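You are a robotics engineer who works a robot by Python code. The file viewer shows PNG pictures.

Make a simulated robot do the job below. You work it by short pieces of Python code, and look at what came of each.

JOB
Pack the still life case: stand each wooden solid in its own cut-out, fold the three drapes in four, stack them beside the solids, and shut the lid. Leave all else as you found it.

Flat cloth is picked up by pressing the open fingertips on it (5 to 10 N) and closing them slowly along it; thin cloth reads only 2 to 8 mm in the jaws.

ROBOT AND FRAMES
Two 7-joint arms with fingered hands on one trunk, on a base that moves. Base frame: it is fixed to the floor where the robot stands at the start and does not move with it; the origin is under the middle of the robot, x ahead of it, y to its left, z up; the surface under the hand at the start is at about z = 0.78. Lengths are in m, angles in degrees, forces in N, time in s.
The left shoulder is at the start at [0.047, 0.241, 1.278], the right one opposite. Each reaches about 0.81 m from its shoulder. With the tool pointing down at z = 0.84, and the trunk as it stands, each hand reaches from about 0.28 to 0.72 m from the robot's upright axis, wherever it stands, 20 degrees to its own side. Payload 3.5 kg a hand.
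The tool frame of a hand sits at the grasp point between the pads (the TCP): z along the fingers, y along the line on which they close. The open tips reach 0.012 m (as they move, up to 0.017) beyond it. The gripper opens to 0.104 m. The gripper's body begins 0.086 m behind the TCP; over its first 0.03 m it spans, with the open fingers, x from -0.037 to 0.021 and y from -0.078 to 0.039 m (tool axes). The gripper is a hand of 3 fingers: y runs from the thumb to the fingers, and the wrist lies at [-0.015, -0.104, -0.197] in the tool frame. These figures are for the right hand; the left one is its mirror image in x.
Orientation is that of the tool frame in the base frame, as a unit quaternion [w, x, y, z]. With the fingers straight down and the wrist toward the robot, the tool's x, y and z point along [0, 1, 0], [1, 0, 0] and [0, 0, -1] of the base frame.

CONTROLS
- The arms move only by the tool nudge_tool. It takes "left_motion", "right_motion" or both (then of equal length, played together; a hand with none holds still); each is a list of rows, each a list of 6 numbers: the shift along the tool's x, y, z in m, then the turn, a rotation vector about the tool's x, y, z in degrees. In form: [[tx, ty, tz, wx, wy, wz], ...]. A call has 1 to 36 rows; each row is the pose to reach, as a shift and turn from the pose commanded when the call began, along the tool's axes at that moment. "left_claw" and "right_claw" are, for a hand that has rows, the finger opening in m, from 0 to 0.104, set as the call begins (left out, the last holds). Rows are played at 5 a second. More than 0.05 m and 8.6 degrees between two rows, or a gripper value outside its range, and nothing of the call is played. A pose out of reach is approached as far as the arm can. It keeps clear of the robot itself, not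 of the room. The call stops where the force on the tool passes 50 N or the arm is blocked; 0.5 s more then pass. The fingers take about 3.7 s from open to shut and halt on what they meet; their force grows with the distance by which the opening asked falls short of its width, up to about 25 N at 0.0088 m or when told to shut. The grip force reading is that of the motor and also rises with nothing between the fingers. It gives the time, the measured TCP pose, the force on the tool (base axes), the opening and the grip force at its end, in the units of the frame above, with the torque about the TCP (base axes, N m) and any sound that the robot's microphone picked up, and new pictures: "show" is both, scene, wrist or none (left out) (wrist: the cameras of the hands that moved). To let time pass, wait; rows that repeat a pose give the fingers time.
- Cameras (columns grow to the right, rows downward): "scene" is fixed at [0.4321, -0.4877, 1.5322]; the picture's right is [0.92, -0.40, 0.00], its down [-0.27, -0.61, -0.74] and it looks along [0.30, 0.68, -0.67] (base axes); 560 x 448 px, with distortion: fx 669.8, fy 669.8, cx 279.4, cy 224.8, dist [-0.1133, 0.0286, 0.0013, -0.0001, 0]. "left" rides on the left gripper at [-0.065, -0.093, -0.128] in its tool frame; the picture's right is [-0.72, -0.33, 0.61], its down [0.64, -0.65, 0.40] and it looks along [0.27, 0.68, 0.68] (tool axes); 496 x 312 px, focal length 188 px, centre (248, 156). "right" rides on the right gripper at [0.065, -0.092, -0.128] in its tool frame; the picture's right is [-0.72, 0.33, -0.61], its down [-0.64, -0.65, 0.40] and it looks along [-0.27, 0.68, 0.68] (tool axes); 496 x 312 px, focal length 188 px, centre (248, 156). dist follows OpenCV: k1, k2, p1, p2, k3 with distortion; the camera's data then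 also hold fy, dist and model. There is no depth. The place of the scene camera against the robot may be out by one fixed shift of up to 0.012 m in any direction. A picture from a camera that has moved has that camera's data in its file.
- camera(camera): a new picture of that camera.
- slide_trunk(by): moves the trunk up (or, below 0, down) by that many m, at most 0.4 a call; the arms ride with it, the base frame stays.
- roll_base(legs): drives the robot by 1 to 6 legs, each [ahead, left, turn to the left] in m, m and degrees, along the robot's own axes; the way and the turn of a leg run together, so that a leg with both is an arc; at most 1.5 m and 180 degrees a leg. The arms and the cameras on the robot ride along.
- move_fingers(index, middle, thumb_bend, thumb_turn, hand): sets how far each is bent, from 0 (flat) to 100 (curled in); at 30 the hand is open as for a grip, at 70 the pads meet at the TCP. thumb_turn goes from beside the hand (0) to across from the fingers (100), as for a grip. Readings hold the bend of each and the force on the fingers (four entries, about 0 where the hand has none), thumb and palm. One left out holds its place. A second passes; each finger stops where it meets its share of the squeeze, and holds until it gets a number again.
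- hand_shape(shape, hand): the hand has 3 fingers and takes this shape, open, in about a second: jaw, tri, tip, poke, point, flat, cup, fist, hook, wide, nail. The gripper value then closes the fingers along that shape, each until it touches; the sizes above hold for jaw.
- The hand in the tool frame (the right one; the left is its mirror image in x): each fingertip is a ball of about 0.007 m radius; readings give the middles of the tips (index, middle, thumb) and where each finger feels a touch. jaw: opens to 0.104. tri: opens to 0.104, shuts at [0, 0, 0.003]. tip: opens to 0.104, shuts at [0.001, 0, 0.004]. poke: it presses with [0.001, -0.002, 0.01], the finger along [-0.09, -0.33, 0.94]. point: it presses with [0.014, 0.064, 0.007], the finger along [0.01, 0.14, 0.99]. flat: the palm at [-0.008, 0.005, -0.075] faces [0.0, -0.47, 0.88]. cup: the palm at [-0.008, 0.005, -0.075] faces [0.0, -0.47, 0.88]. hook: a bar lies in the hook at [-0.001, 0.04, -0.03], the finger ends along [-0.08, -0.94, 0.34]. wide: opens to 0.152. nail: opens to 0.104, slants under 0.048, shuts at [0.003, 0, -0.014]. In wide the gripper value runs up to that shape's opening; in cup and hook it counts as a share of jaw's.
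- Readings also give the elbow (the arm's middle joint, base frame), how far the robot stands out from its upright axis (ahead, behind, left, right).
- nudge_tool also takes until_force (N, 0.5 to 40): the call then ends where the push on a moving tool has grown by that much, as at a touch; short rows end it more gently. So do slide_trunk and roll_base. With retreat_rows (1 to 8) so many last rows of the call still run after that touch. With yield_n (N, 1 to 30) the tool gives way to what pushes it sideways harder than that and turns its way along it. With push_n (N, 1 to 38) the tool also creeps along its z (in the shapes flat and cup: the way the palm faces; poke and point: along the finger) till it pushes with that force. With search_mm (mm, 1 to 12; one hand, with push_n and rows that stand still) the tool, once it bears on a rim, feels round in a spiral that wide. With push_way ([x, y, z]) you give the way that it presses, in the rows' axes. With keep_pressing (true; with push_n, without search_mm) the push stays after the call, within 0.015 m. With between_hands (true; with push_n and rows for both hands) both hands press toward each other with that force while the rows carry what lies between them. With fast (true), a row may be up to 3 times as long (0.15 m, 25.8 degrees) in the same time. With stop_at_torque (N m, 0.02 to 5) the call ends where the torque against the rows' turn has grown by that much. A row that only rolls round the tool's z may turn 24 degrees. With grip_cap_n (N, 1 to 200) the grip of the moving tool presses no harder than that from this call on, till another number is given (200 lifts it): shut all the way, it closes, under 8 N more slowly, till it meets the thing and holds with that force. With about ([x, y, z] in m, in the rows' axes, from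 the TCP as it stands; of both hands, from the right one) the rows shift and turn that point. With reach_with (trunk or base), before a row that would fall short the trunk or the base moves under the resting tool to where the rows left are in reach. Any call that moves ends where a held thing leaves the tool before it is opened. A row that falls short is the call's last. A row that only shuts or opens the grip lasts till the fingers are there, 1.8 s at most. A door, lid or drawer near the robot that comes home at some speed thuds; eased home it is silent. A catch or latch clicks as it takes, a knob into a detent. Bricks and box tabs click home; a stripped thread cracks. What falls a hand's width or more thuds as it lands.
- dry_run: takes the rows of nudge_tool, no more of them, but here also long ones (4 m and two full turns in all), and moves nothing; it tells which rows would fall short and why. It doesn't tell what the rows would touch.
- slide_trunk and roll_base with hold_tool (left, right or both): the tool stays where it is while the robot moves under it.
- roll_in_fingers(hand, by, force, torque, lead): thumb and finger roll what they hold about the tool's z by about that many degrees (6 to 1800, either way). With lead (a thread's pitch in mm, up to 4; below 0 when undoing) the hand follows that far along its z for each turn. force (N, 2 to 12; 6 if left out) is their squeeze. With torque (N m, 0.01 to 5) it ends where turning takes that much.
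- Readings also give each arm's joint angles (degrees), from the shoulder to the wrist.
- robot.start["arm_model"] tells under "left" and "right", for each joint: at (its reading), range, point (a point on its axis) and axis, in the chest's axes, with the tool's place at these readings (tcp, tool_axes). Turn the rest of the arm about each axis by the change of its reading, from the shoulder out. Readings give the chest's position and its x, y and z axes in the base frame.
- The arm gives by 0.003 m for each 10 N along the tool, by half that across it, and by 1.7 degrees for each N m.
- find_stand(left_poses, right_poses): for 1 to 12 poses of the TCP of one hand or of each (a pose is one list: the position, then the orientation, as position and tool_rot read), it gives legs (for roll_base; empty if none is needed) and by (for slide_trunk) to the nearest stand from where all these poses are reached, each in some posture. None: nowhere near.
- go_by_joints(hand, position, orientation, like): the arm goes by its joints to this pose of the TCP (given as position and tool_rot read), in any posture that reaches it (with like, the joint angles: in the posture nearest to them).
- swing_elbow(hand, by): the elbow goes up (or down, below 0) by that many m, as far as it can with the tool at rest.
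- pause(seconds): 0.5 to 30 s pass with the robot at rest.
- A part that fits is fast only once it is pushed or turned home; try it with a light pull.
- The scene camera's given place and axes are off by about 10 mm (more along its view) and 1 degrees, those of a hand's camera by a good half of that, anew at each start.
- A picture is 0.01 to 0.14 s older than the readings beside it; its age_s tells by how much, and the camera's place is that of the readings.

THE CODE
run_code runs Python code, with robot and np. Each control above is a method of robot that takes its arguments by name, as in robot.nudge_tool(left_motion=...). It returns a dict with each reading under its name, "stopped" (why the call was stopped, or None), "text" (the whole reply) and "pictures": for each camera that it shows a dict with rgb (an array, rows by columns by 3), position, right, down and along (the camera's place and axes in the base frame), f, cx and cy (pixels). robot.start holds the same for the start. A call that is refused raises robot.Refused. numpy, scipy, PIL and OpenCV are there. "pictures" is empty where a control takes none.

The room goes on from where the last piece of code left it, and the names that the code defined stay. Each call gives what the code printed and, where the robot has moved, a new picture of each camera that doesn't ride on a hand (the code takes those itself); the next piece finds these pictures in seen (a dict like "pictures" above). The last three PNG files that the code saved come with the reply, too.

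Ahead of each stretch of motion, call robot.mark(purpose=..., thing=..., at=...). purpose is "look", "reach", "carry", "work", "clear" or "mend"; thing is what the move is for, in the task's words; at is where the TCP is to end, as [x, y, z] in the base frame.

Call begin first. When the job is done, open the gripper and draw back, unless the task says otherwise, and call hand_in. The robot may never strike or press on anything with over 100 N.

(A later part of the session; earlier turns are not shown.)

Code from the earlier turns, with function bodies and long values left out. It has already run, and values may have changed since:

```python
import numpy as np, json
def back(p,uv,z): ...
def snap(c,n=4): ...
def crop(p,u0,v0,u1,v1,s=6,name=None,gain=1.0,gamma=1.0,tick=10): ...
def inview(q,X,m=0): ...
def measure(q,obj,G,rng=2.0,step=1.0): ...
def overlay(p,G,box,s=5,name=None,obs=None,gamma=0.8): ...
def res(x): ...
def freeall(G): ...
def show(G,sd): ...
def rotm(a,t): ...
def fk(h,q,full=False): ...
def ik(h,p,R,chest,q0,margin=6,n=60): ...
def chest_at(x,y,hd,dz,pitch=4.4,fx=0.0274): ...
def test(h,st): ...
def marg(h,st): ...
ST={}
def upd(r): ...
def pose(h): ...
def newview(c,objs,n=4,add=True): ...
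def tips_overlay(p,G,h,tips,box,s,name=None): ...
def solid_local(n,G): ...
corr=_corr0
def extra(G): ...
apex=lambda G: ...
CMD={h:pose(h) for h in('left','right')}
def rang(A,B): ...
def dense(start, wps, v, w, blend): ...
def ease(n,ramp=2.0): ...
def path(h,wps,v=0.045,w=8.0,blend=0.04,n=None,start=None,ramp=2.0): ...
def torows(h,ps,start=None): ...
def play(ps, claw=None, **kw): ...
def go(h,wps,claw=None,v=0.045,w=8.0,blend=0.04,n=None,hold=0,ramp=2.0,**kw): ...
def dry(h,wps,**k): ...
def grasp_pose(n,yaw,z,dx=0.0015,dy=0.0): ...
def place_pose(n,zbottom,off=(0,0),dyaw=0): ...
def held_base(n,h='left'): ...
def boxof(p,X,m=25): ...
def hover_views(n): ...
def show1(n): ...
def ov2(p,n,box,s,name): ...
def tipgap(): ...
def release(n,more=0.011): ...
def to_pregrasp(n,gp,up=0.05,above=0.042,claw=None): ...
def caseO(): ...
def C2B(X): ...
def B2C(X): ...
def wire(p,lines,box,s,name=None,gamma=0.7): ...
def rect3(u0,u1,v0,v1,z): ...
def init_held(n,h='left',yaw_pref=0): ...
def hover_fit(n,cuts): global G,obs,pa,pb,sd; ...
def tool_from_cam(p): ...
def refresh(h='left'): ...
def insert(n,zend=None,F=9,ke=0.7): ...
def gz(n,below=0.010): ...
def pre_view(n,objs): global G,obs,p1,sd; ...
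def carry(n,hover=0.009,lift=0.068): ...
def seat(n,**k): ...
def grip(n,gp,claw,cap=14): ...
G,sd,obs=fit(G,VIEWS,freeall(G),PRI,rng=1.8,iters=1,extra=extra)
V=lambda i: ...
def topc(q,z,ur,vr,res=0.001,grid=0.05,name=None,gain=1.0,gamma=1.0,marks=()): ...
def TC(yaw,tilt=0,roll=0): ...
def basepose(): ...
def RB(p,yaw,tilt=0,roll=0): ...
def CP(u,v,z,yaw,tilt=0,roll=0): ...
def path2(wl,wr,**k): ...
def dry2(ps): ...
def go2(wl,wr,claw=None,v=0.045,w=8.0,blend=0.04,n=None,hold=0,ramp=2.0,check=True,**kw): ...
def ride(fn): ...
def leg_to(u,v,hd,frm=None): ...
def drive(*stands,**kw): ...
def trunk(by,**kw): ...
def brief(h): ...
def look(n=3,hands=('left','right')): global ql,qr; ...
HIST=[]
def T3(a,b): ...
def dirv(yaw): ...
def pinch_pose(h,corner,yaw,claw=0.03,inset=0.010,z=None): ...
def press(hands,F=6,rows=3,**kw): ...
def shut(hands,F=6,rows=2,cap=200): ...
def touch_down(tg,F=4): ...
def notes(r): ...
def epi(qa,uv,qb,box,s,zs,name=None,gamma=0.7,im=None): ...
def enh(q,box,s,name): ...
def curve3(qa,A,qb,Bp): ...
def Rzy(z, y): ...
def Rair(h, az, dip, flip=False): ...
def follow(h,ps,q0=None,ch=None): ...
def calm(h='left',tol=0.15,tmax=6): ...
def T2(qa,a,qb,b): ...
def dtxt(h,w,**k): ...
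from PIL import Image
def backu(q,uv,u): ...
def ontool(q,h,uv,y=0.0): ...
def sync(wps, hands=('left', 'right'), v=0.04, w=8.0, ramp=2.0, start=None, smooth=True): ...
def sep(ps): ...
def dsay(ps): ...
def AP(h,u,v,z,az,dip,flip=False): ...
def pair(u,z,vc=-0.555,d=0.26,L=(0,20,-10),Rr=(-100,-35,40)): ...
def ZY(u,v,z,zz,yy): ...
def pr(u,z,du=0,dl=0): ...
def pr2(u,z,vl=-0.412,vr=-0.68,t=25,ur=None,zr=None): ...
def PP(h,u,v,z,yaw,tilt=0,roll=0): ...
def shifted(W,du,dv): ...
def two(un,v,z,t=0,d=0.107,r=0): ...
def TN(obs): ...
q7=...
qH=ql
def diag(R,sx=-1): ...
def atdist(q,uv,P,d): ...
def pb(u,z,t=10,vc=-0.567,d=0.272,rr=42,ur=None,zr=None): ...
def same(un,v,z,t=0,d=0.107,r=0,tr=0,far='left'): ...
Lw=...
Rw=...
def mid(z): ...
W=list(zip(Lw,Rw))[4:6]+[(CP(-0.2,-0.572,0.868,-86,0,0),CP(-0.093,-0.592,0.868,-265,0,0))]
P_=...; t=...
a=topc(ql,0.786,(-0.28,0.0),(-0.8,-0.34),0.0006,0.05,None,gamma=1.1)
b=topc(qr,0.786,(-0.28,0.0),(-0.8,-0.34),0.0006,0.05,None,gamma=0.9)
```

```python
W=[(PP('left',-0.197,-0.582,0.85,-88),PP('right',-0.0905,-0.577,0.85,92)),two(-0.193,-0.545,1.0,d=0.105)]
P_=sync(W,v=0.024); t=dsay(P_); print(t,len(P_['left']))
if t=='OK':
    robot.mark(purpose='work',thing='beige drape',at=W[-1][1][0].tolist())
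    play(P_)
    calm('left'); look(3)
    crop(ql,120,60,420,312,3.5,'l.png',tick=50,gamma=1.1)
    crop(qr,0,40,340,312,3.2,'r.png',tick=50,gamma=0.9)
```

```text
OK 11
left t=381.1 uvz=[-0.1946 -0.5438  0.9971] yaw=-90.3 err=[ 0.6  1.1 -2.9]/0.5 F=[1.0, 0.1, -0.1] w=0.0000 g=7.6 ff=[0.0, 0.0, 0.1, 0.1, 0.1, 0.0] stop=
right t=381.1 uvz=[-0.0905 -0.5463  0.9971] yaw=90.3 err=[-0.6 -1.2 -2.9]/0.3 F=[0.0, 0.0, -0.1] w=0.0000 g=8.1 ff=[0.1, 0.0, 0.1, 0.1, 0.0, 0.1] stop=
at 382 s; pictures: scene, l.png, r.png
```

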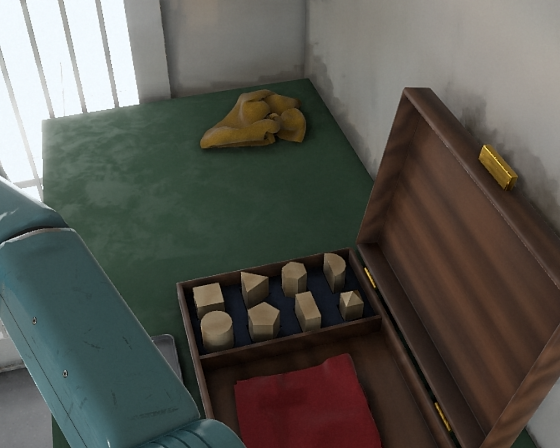

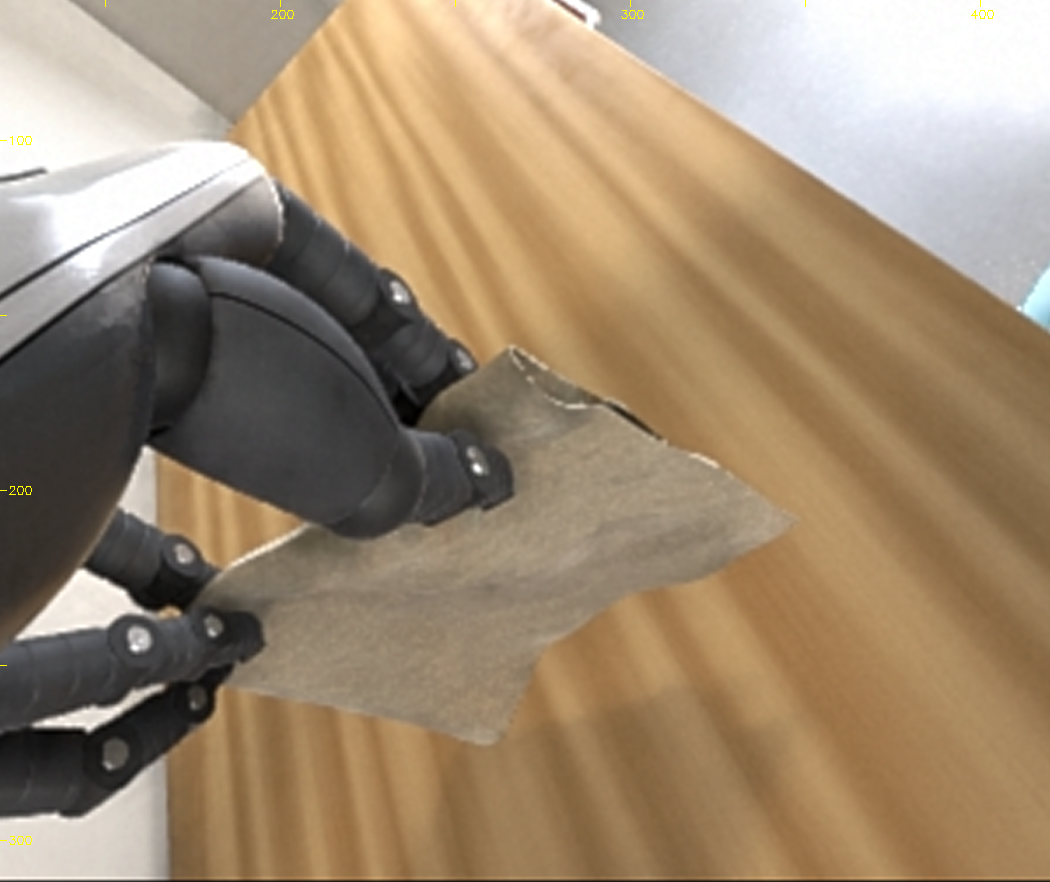

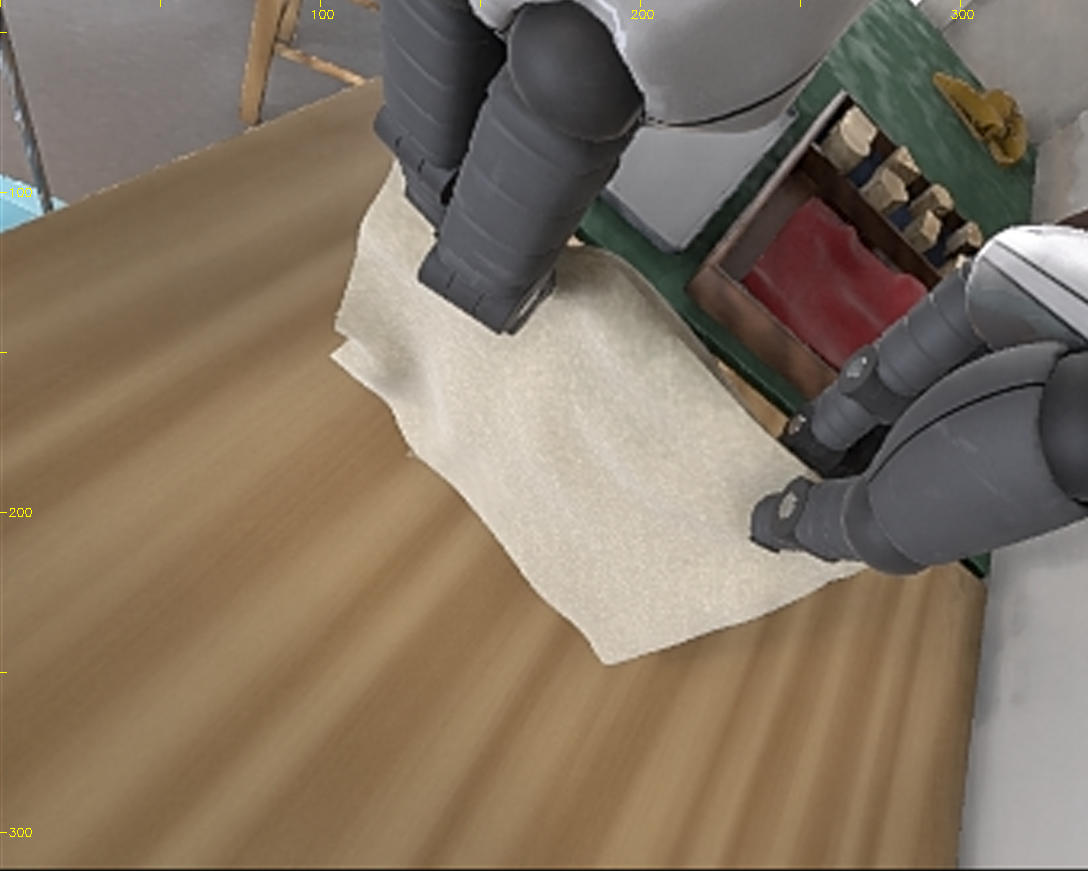

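```python
robot.mark(purpose='carry',thing='beige drape',at=C2B([0.039,-0.243,0.813]).tolist())
drive((-0.576,-0.163,0))
un=-0.066; dd=0.105
W=[two(un-0.01,-0.10,0.975,d=dd,r=3),two(un,-0.094,0.94,d=dd,r=6),two(un,-0.122,0.916,d=dd,r=8),two(un,-0.192,0.858,-5,d=dd,r=8),two(un,-0.243,0.815,-10,d=dd,r=8)]
P_=sync(W,v=0.02); t=dsay(P_); print(t,len(P_['left']))
look(2); crop(qr,0,40,340,312,3.2,'r.png',tick=50,gamma=0.9)
```

```text
base [-0.572 -0.168] -0.1 chest [0.133, 0.0065, 1.1603] t 384.6 None
OK 18
at 386 s; pictures: scene, r.png
```

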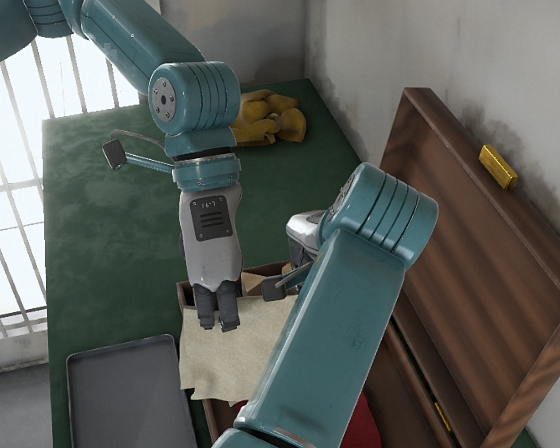

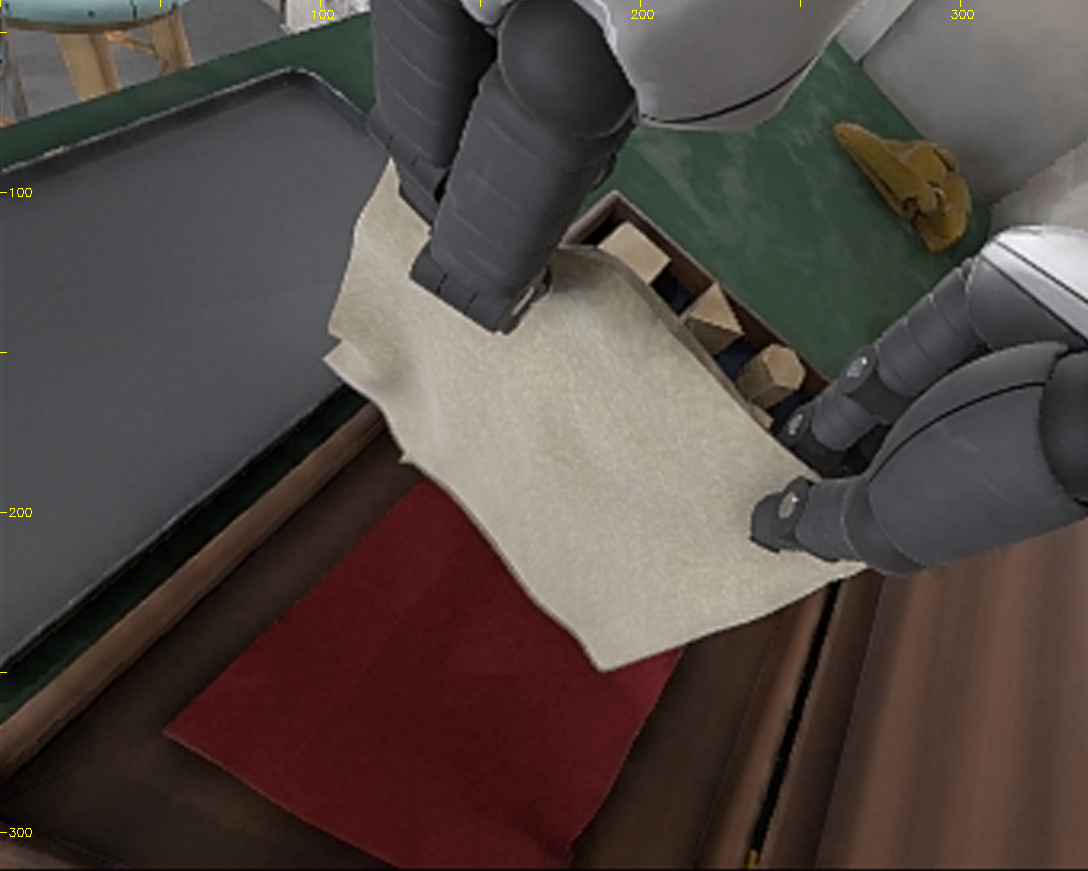

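```python
W=[two(un-0.008,-0.108,0.968,d=dd,r=4),two(un,-0.11,0.94,d=dd,r=6),two(un,-0.134,0.917,d=dd,r=8),two(un,-0.20,0.86,-5,d=dd,r=8),two(un,-0.249,0.815,-10,d=dd,r=8)]
P_=sync(W,v=0.02); t=dsay(P_); print(t,len(P_['left']))
if t=='OK':
    play(P_)
    look(3)
    crop(ql,120,60,420,312,3.5,'l.png',tick=50,gamma=1.0)
    crop(qr,60,20,340,260,3.8,'r.png',tick=50,gamma=0.8)
```

```text
OK 17
left t=390.3 uvz=[-0.0688 -0.2495  0.8122] yaw=-90.3 err=[-0.9 -0.4 -2.5]/0.6 F=[1.2, 1.1, 0.3] w=0.0000 g=7.9 ff=[0.0, 0.0, 0.0, 0.1, 0.0, 0.0] stop=
right t=390.3 uvz=[ 0.0372 -0.2489  0.8121] yaw=90.3 err=[ 0.2 -0.  -2.6]/0.4 F=[0.0, 0.9, 1.8] w=0.0000 g=7.6 ff=[0.1, 0.0, 0.0, 0.0, 0.1, 0.0] stop=
at 390 s; pictures: scene, l.png, r.png
```

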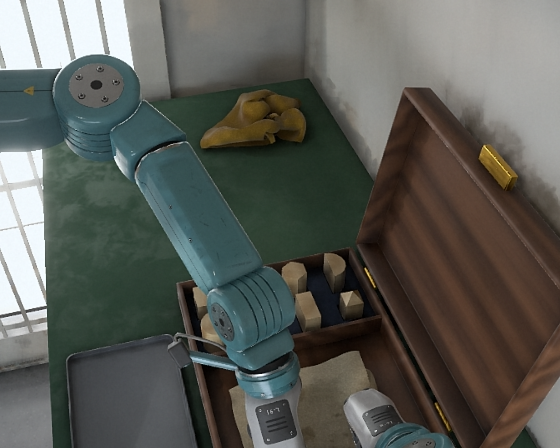

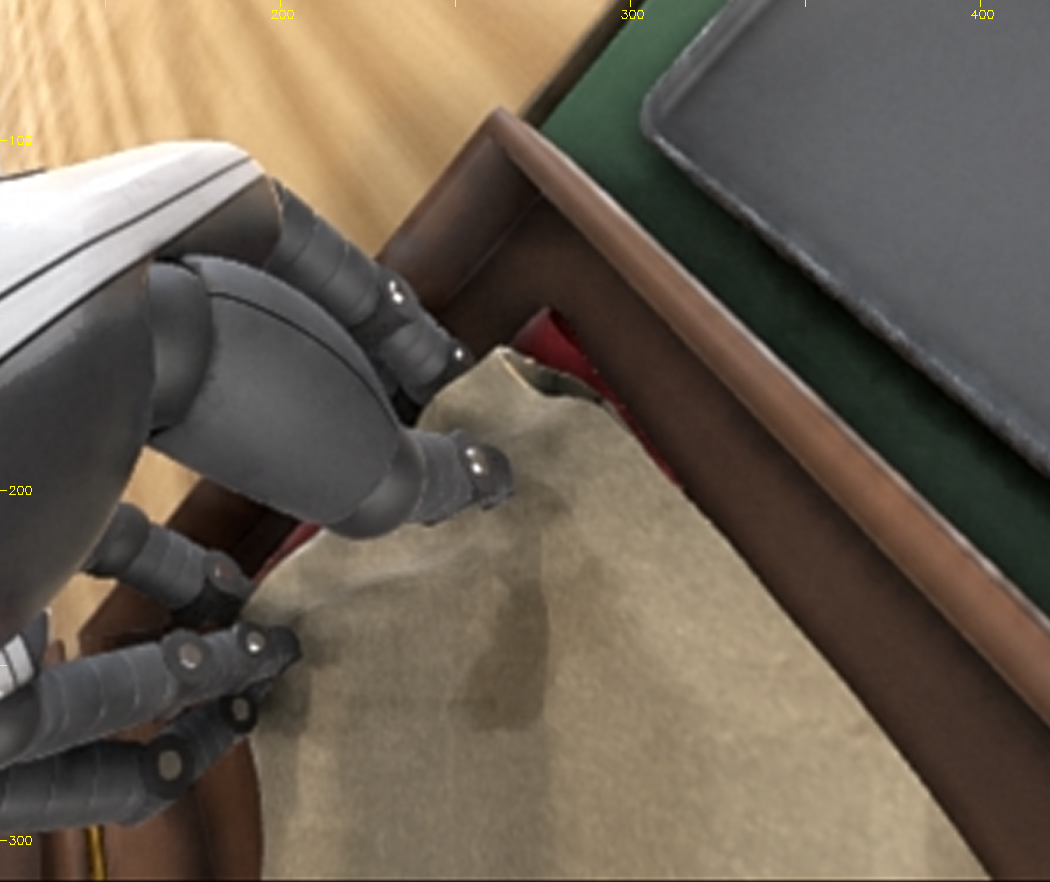

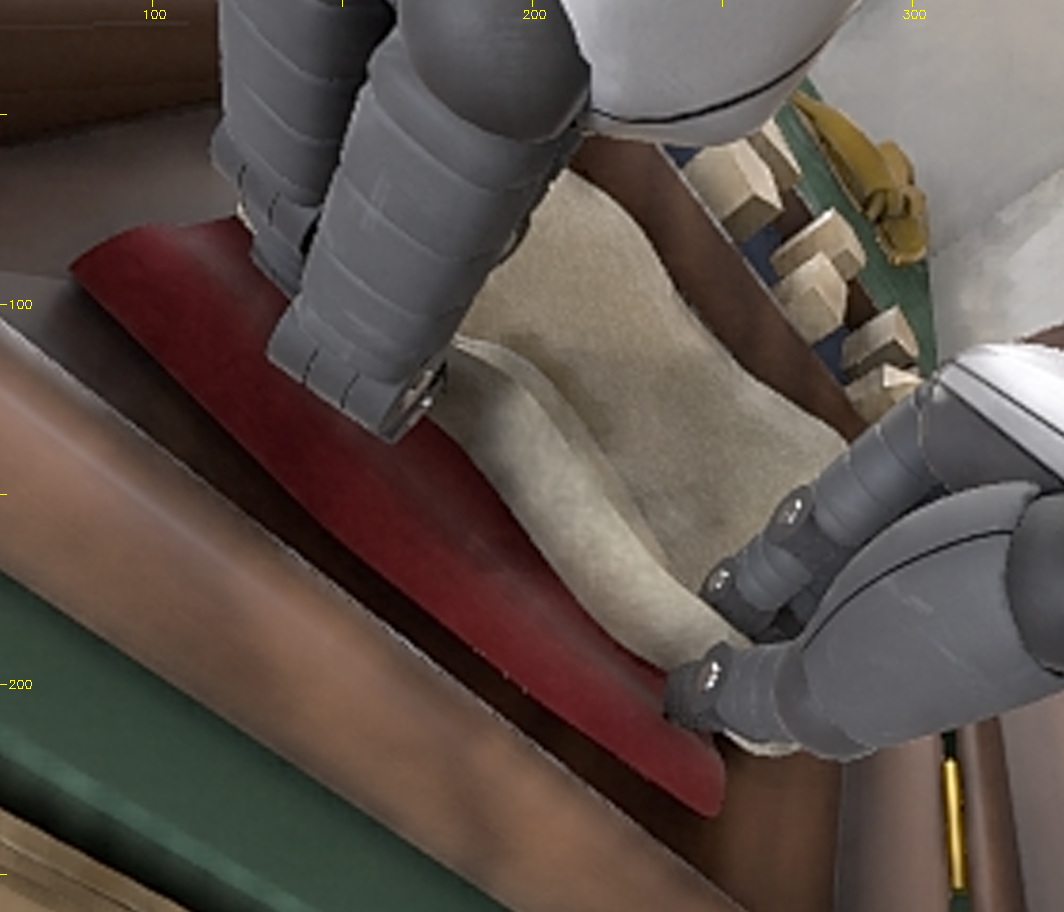

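```python
W=[two(un,-0.255,0.823,-8,d=dd,r=8),two(un,-0.271,0.834,-4,d=dd,r=8),two(un-0.01,-0.273,0.862,0,d=dd,r=6),(CP(-0.115,-0.19,0.935,-70,5,5),CP(-0.03,-0.30,0.94,98,0,-8))]
P_=sync(W,v=0.016); P_={h:[CMD[h]]*3+p for h,p in P_.items()}; t=dsay(P_); print(t,len(P_['left']))
if t=='OK':
    robot.mark(purpose='clear',thing='beige drape',at=W[-1][1][0].tolist())
    play(P_,{'left':0.02,'right':0.02})
    calm('left'); look(4)
    a=topc(ql,0.803,(-0.15,0.15),(-0.33,0.0),0.0006,0.05,None,gamma=0.9);b=topc(qr,0.803,(-0.15,0.15),(-0.33,0.0),0.0006,0.05,None,gamma=0.8)
    Image.fromarray(np.hstack([a,b])).save('t.png')
    crop(qr,60,20,340,260,3.8,'r.png',tick=50,gamma=0.8)
    Image.fromarray(np.hstack([crop(qH,100,205,230,312,6,None,gamma=0.7),crop(q7,70,205,200,312,6,None,gamma=0.7)])).save('y.png')
```

```text
OK 17
left t=394.7 uvz=[-0.115  -0.1896  0.9322] yaw=-70.2 err=[ 0.   0.4 -2.8]/0.3 F=[0.7, -0.2, 0.0] w=0.0199 g=0.0 ff=[0.0, 0.0, 0.0, 0.0, 0.0, 0.1] stop=
right t=394.7 uvz=[-0.0302 -0.2997  0.937 ] yaw=98.4 err=[-0.2  0.3 -3. ]/0.5 F=[0.5, 0.2, 0.3] w=0.0194 g=0.0 ff=[0.0, 0.0, 0.0, 0.0, 0.0, 0.0] stop=
at 395 s; pictures: scene, t.png, r.png, y.png
```

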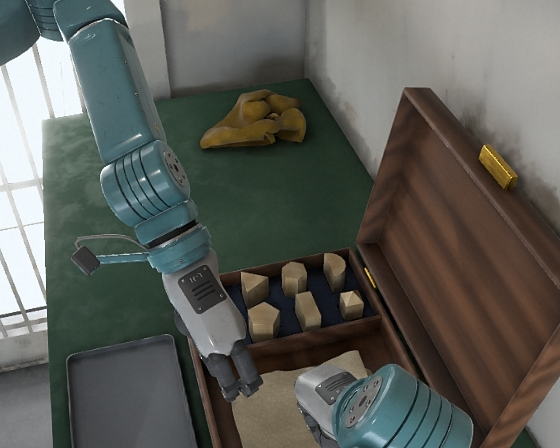

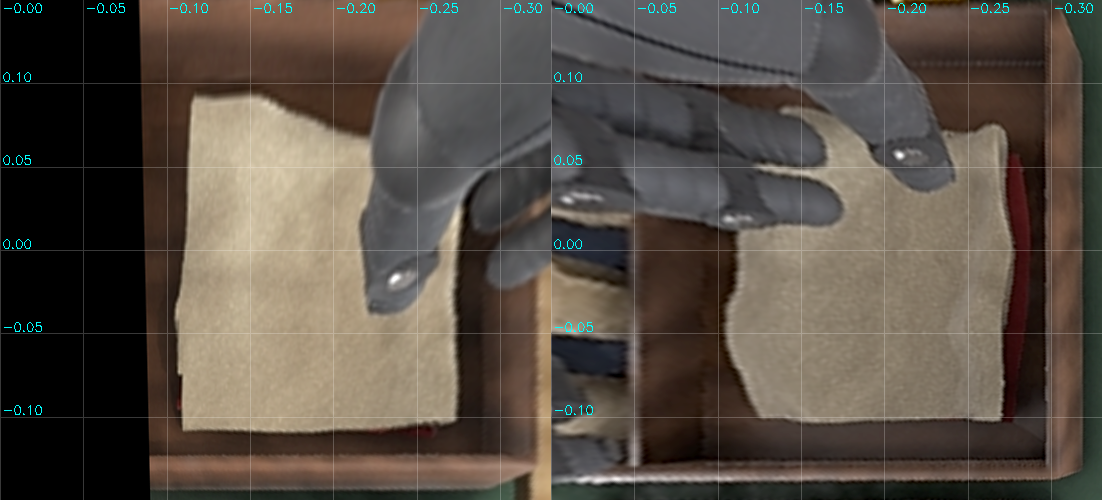

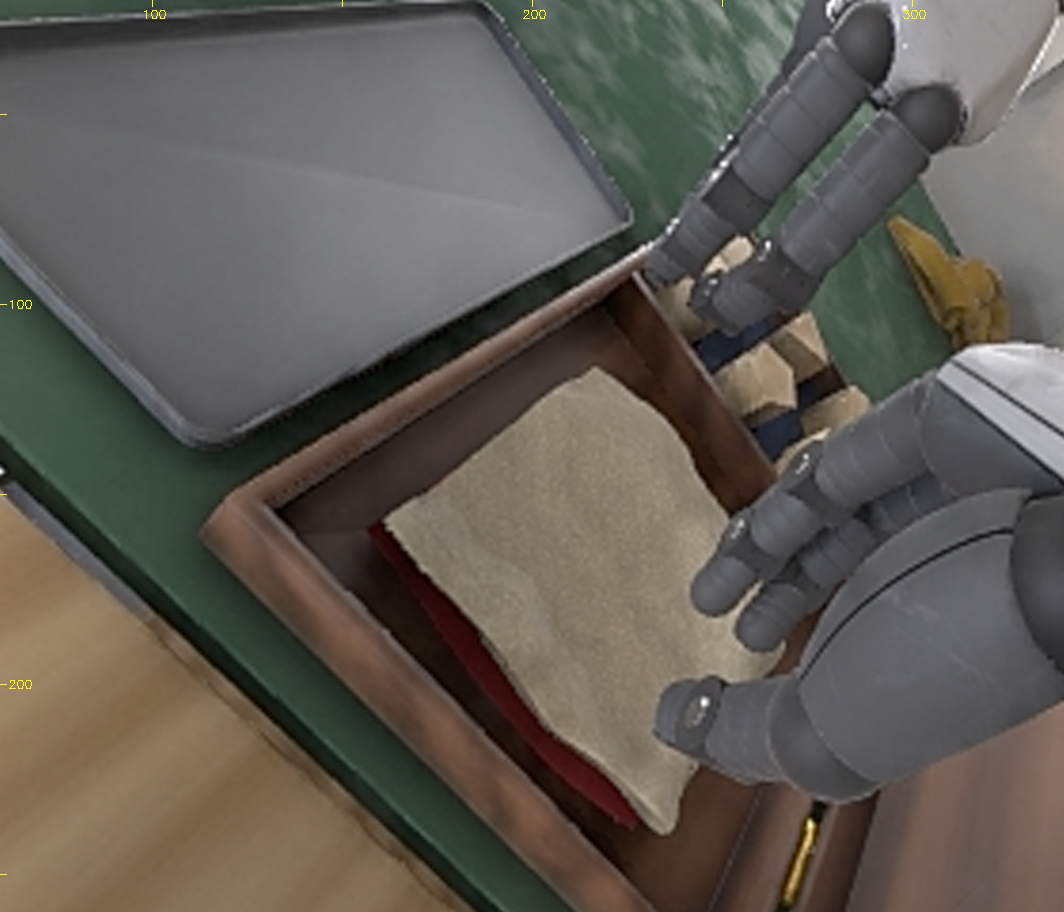

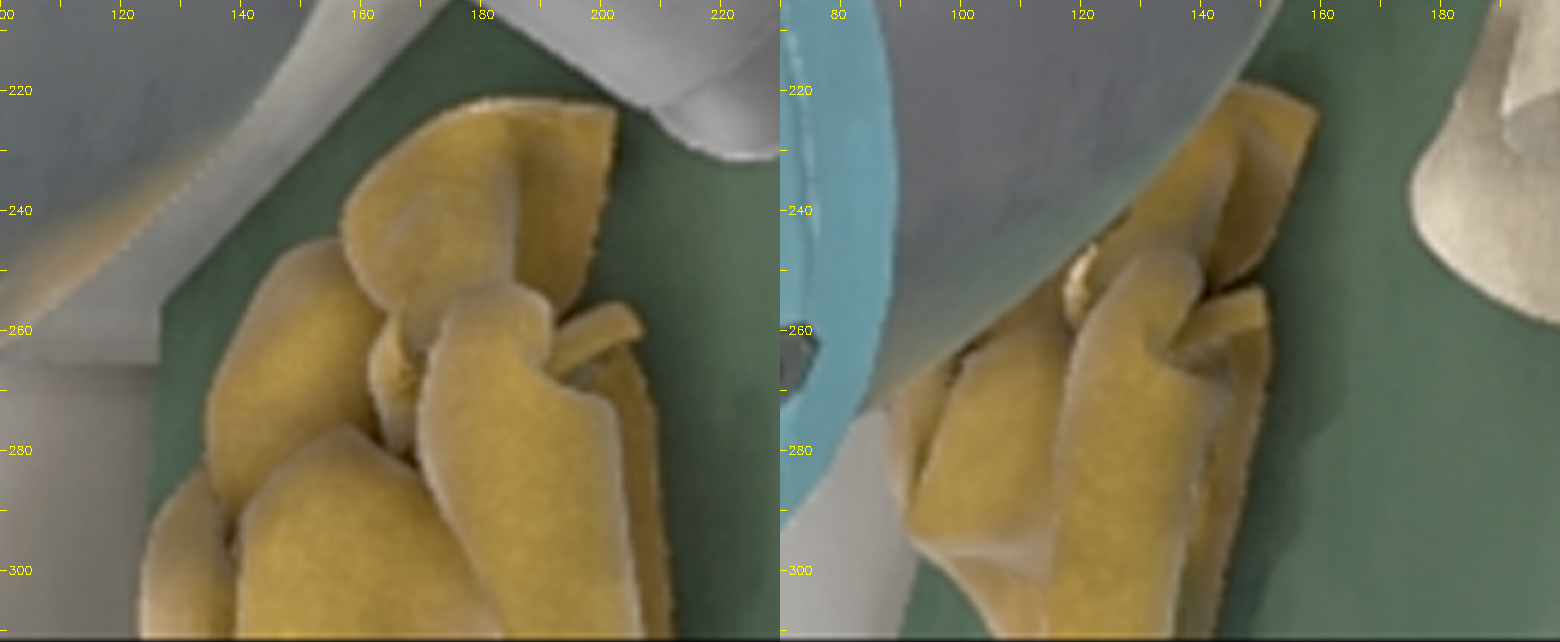

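```python
ps=snap('scene',8); qs=corr(ps,G)
for nm,a,b,c in [('corner far',(203,223),(159.5,224.5),(301,142)),('tab',(207,260.5),(150.5,260),(271,143.5)),('tab2',(203,255.5),(150,253),(275,139.5)),('lip end',(201,271.5),(145,270),(264,138.5)),('notch',(191,265),(132,263),(265.5,132.5)),('far hump top',(157,241),None,(292,107))]:
    print(nm,TN([(qH,a),(qs,c)]+([(q7,b)] if b else [])))
print('near tip',B2C(back(qs,np.array((201,147.5)),0.783)).round(3))
for z in (0.80,0.81,0.82): print(z,[B2C(back(qs,np.array(p,float),z)).round(3).tolist() for p in((212,130),(225,126),(235,141),(262,119),(255,105))])
qq=[x['left'] for x in HIST if 'left' in x and np.linalg.norm(B2C(np.array(x['left']['position']))-[-0.114,0.116,0.855])<0.02][-1]
crop(qq,130,195,230,312,8,'y.png',gamma=0.7)
```

```text
corner far ([0.1567, 0.4023, 0.7808], np.float64(0.4))
tab ([0.0975, 0.4069, 0.7863], np.float64(0.7))
tab2 ([0.1086, 0.4133, 0.7866], np.float64(0.7))
lip end ([0.0868, 0.4177, 0.7903], np.float64(1.9))
notch ([0.0885, 0.4022, 0.8179], np.float64(1.1))
far hump top ([0.1546, 0.4552, 0.8272], np.float64(0.2))
near tip [-0.032  0.434  0.783]
0.8 [[-0.004, 0.461, 0.8], [0.023, 0.467, 0.8], [0.03, 0.413, 0.8], [0.098, 0.471, 0.8], [0.098, 0.524, 0.8]]
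0.81 [[-0.006, 0.447, 0.81], [0.02, 0.453, 0.81], [0.028, 0.399, 0.81], [0.094, 0.456, 0.81], [0.094, 0.509, 0.81]]
0.82 [[-0.008, 0.432, 0.82], [0.018, 0.438, 0.82], [0.025, 0.385, 0.82], [0.091, 0.442, 0.82], [0.09, 0.494, 0.82]]
at 395 s; pictures: y.png
```

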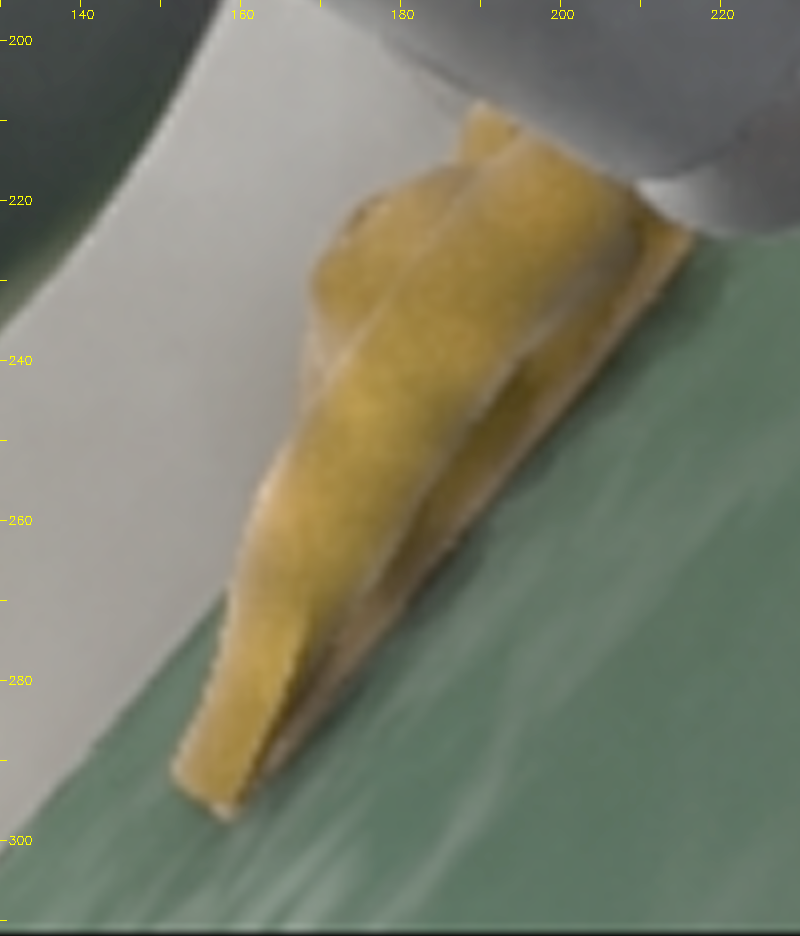

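```python
for yw,tl in((50,4),(45,6),(45,10),(40,12)):
    t=dtxt('left',[CP(-0.08,0.1,0.94,-10,10,0),PP('left',0.0,0.443,0.86,yw,tl),PP('left',0.0,0.443,0.792,yw,tl)]); print(yw,tl,t)
    if t=='OK': break
W=[(CP(-0.09,0.08,0.945,-10,10,0),),(PP('left',-0.004,0.438,0.862,yw,tl),)]
P_=sync(W,hands=('left',),v=0.045); t=dsay(P_); print(t,len(P_['left']))
if t=='OK':
    robot.mark(purpose='reach',thing='yellow drape',at=C2B([0.0,0.443,0.795]).tolist())
    play(P_,{'left':0.06})
    look(5); crop(ql,170,60,390,280,4.5,'l.png',gamma=0.8)
    topc(ql,0.795,(-0.08,0.2),(0.34,0.62),0.0003,0.02,'t.png',gamma=0.8)
```

```text
50 4 OK
OK 18
  off target [ 3.4 -1.2 -5.1] 0.6179057894012618
left t=398.8 uvz=[0.0011 0.436  0.8569] yaw=49.6 err=[0. 0. 0.]/0.0 F=[1.1, 0.5, 0.0] w=0.0591 g=0.2 ff=[0.0, 0.0, 0.0, 0.1, 0.0, 0.0] stop=
at 399 s; pictures: scene, l.png, t.png
```

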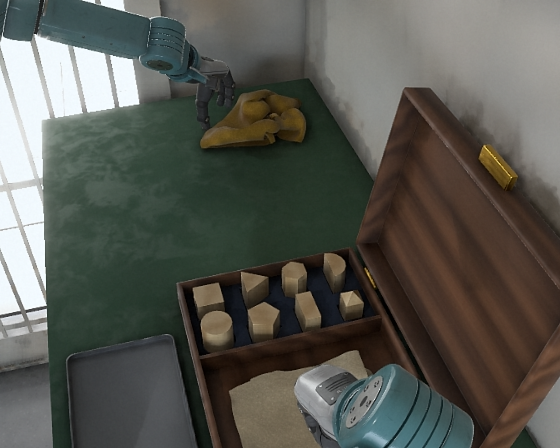

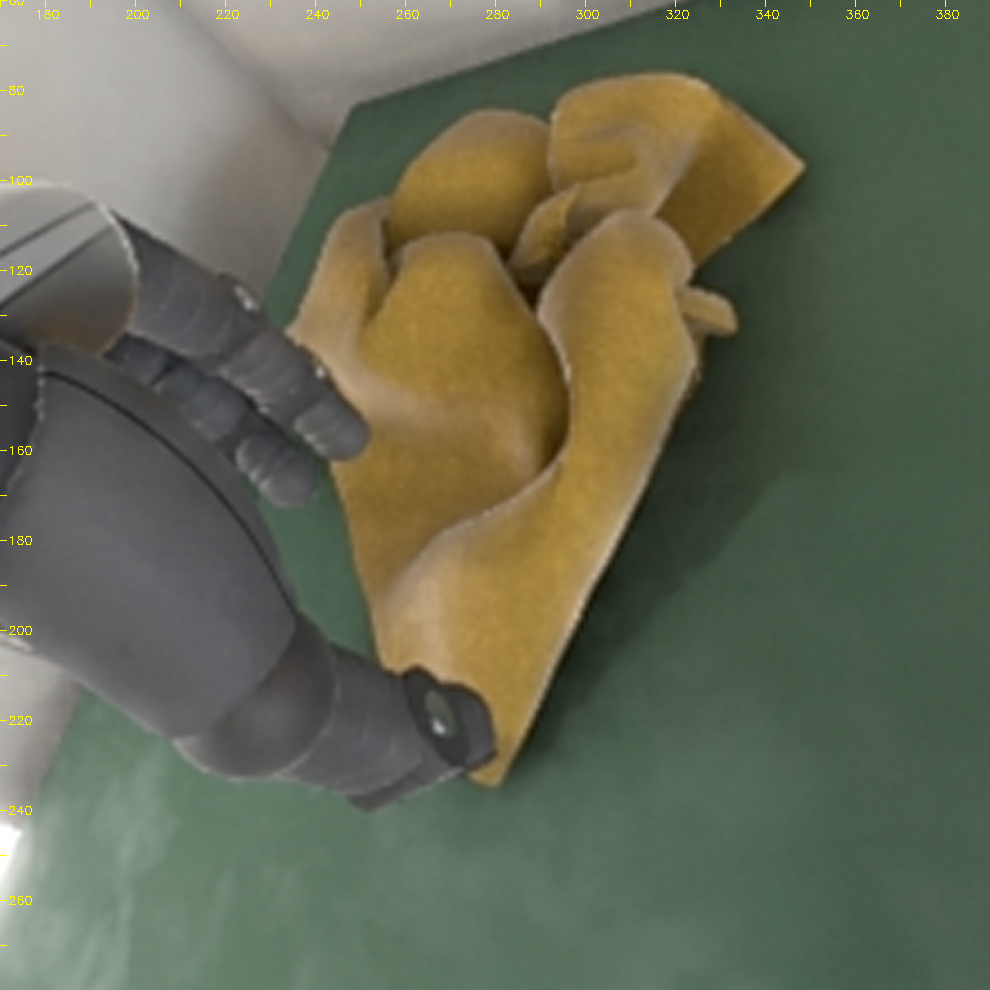

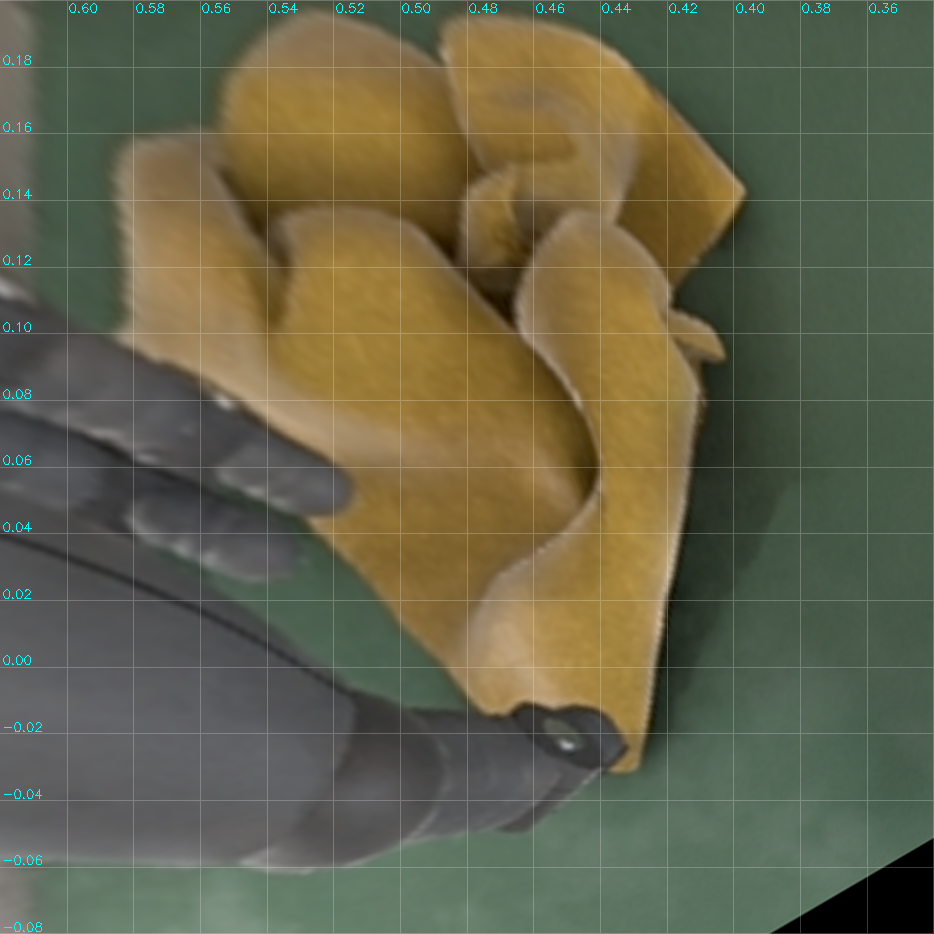

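```python
W=[(PP('left',0.002,0.445,0.835,52,4),),(PP('left',0.002,0.446,0.802,52,4),)]
P_=sync(W,hands=('left',),v=0.016); t=dsay(P_); print(t)
if t=='OK':
    play(P_,{'left':0.066})
    robot.mark(purpose='work',thing='yellow drape',at=W[-1][0][0].tolist())
    press(['left'],F=5,rows=3)
    if ST['left_contact_force'][2]<3: press(['left'],F=5,rows=3)
    shut(['left'],F=4,rows=2,cap=10)
    look(3); crop(ql,170,60,390,280,4.5,'l.png',gamma=0.8); print(ST['left_fingertips'])
```

```text
OK
left t=400.3 uvz=[0.0039 0.4447 0.8016] yaw=52.1 err=[ 0.3 -0.1 -0.4]/0.3 F=[0.5, 0.4, 0.4] w=0.0643 g=0.0 ff=[0.1, 0.1, 0.1, 0.0, 0.1, 0.0] stop=
left t=401.2 uvz=[0.0031 0.445  0.7963] yaw=52.2 err=[0. 0. 0.]/0.0 F=[0.9, 0.4, -0.1] w=0.0643 g=0.0 ff=[0.1, 0.0, 0.0, 0.0, 0.1, 0.0] stop=
left t=402.0 uvz=[0.0043 0.4458 0.7941] yaw=52.1 err=[0. 0. 0.]/0.0 F=[1.4, 0.2, 4.8] w=0.0641 g=0.0 ff=[0.1, 0.1, 0.0, 0.0, 4.9, 0.0] stop=
  ! left_touch [None, None, [-0.0042, -0.0453, 0.0105]]
left t=405.6 uvz=[0.0046 0.4456 0.794 ] yaw=52.1 err=[0. 0. 0.]/0.0 F=[0.6, -0.7, 3.3] w=0.0000 g=10.2 ff=[0.0, 0.0, 0.1, 0.1, 1.8, 0.0] stop=
  ! left_touch [None, None, [-0.0028, -0.0187, 0.0133]]
[[-0.005, 0.0015, 0.0038], [0.0106, 0.0002, 0.004], [0.0008, -0.0132, 0.0038]]
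at 406 s; pictures: scene, l.png
```

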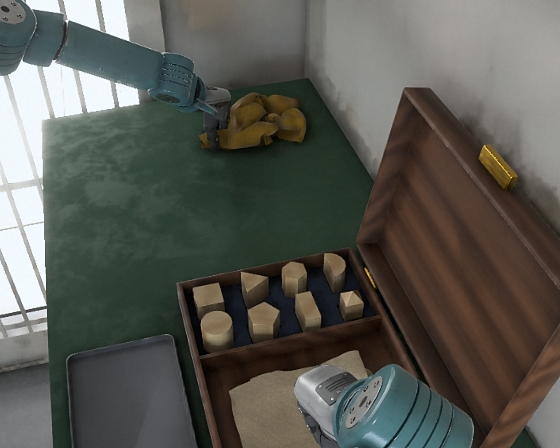

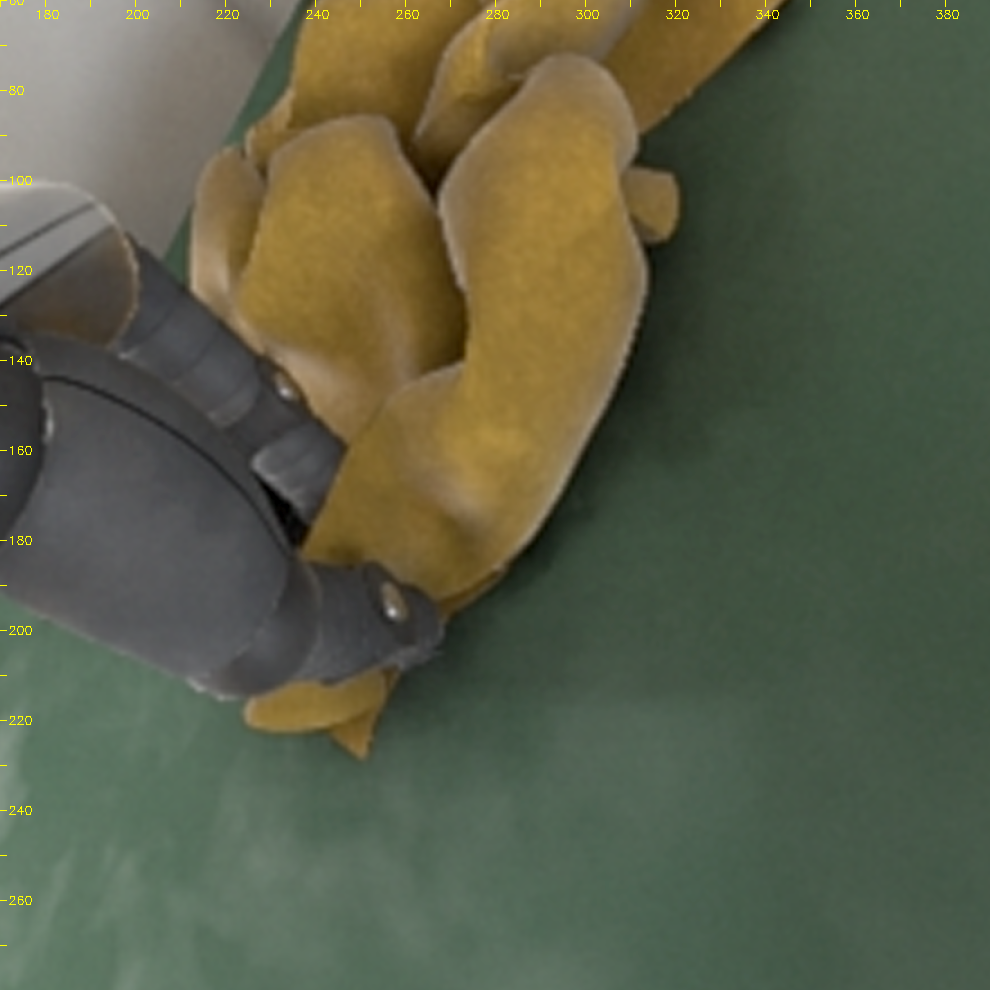

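```python
W=[(CP(0.0,0.443,0.88,50,8),),(CP(-0.015,0.38,1.06,38,22),),(CP(-0.085,0.14,1.21,10,40),)]
P_=sync(W,hands=('left',),v=0.033); t=dsay(P_); print(t,len(P_['left']),follow('left',P_['left']))
if t=='OK':
    robot.mark(purpose='carry',thing='yellow drape',at=W[-1][0][0].tolist())
    play(P_)
    calm('left'); look(3); ps=snap('scene',3); qs=corr(ps,G)
    crop(ql,0,0,496,312,2.4,'l.png',tick=50,gamma=0.8)
    crop(qr,220,0,440,130,5,'r.png',tick=20,gamma=0.7)
    crop(qs,80,0,320,260,4,'s.png',gamma=0.7,tick=20)
```

```text
OK 20 (array([115.,  75., -69., 141.,  46., -87.,  71.]), 2)
left t=410.1 uvz=[-0.0852  0.1385  1.2069] yaw=9.4 err=[-0.4 -1.5 -3.1]/0.5 F=[1.5, 1.9, -0.7] w=0.0000 g=10.0 ff=[0.1, 0.0, 0.0, 0.0, 0.0, 0.0] stop=
at 412 s; pictures: scene, l.png, r.png, s.png
```

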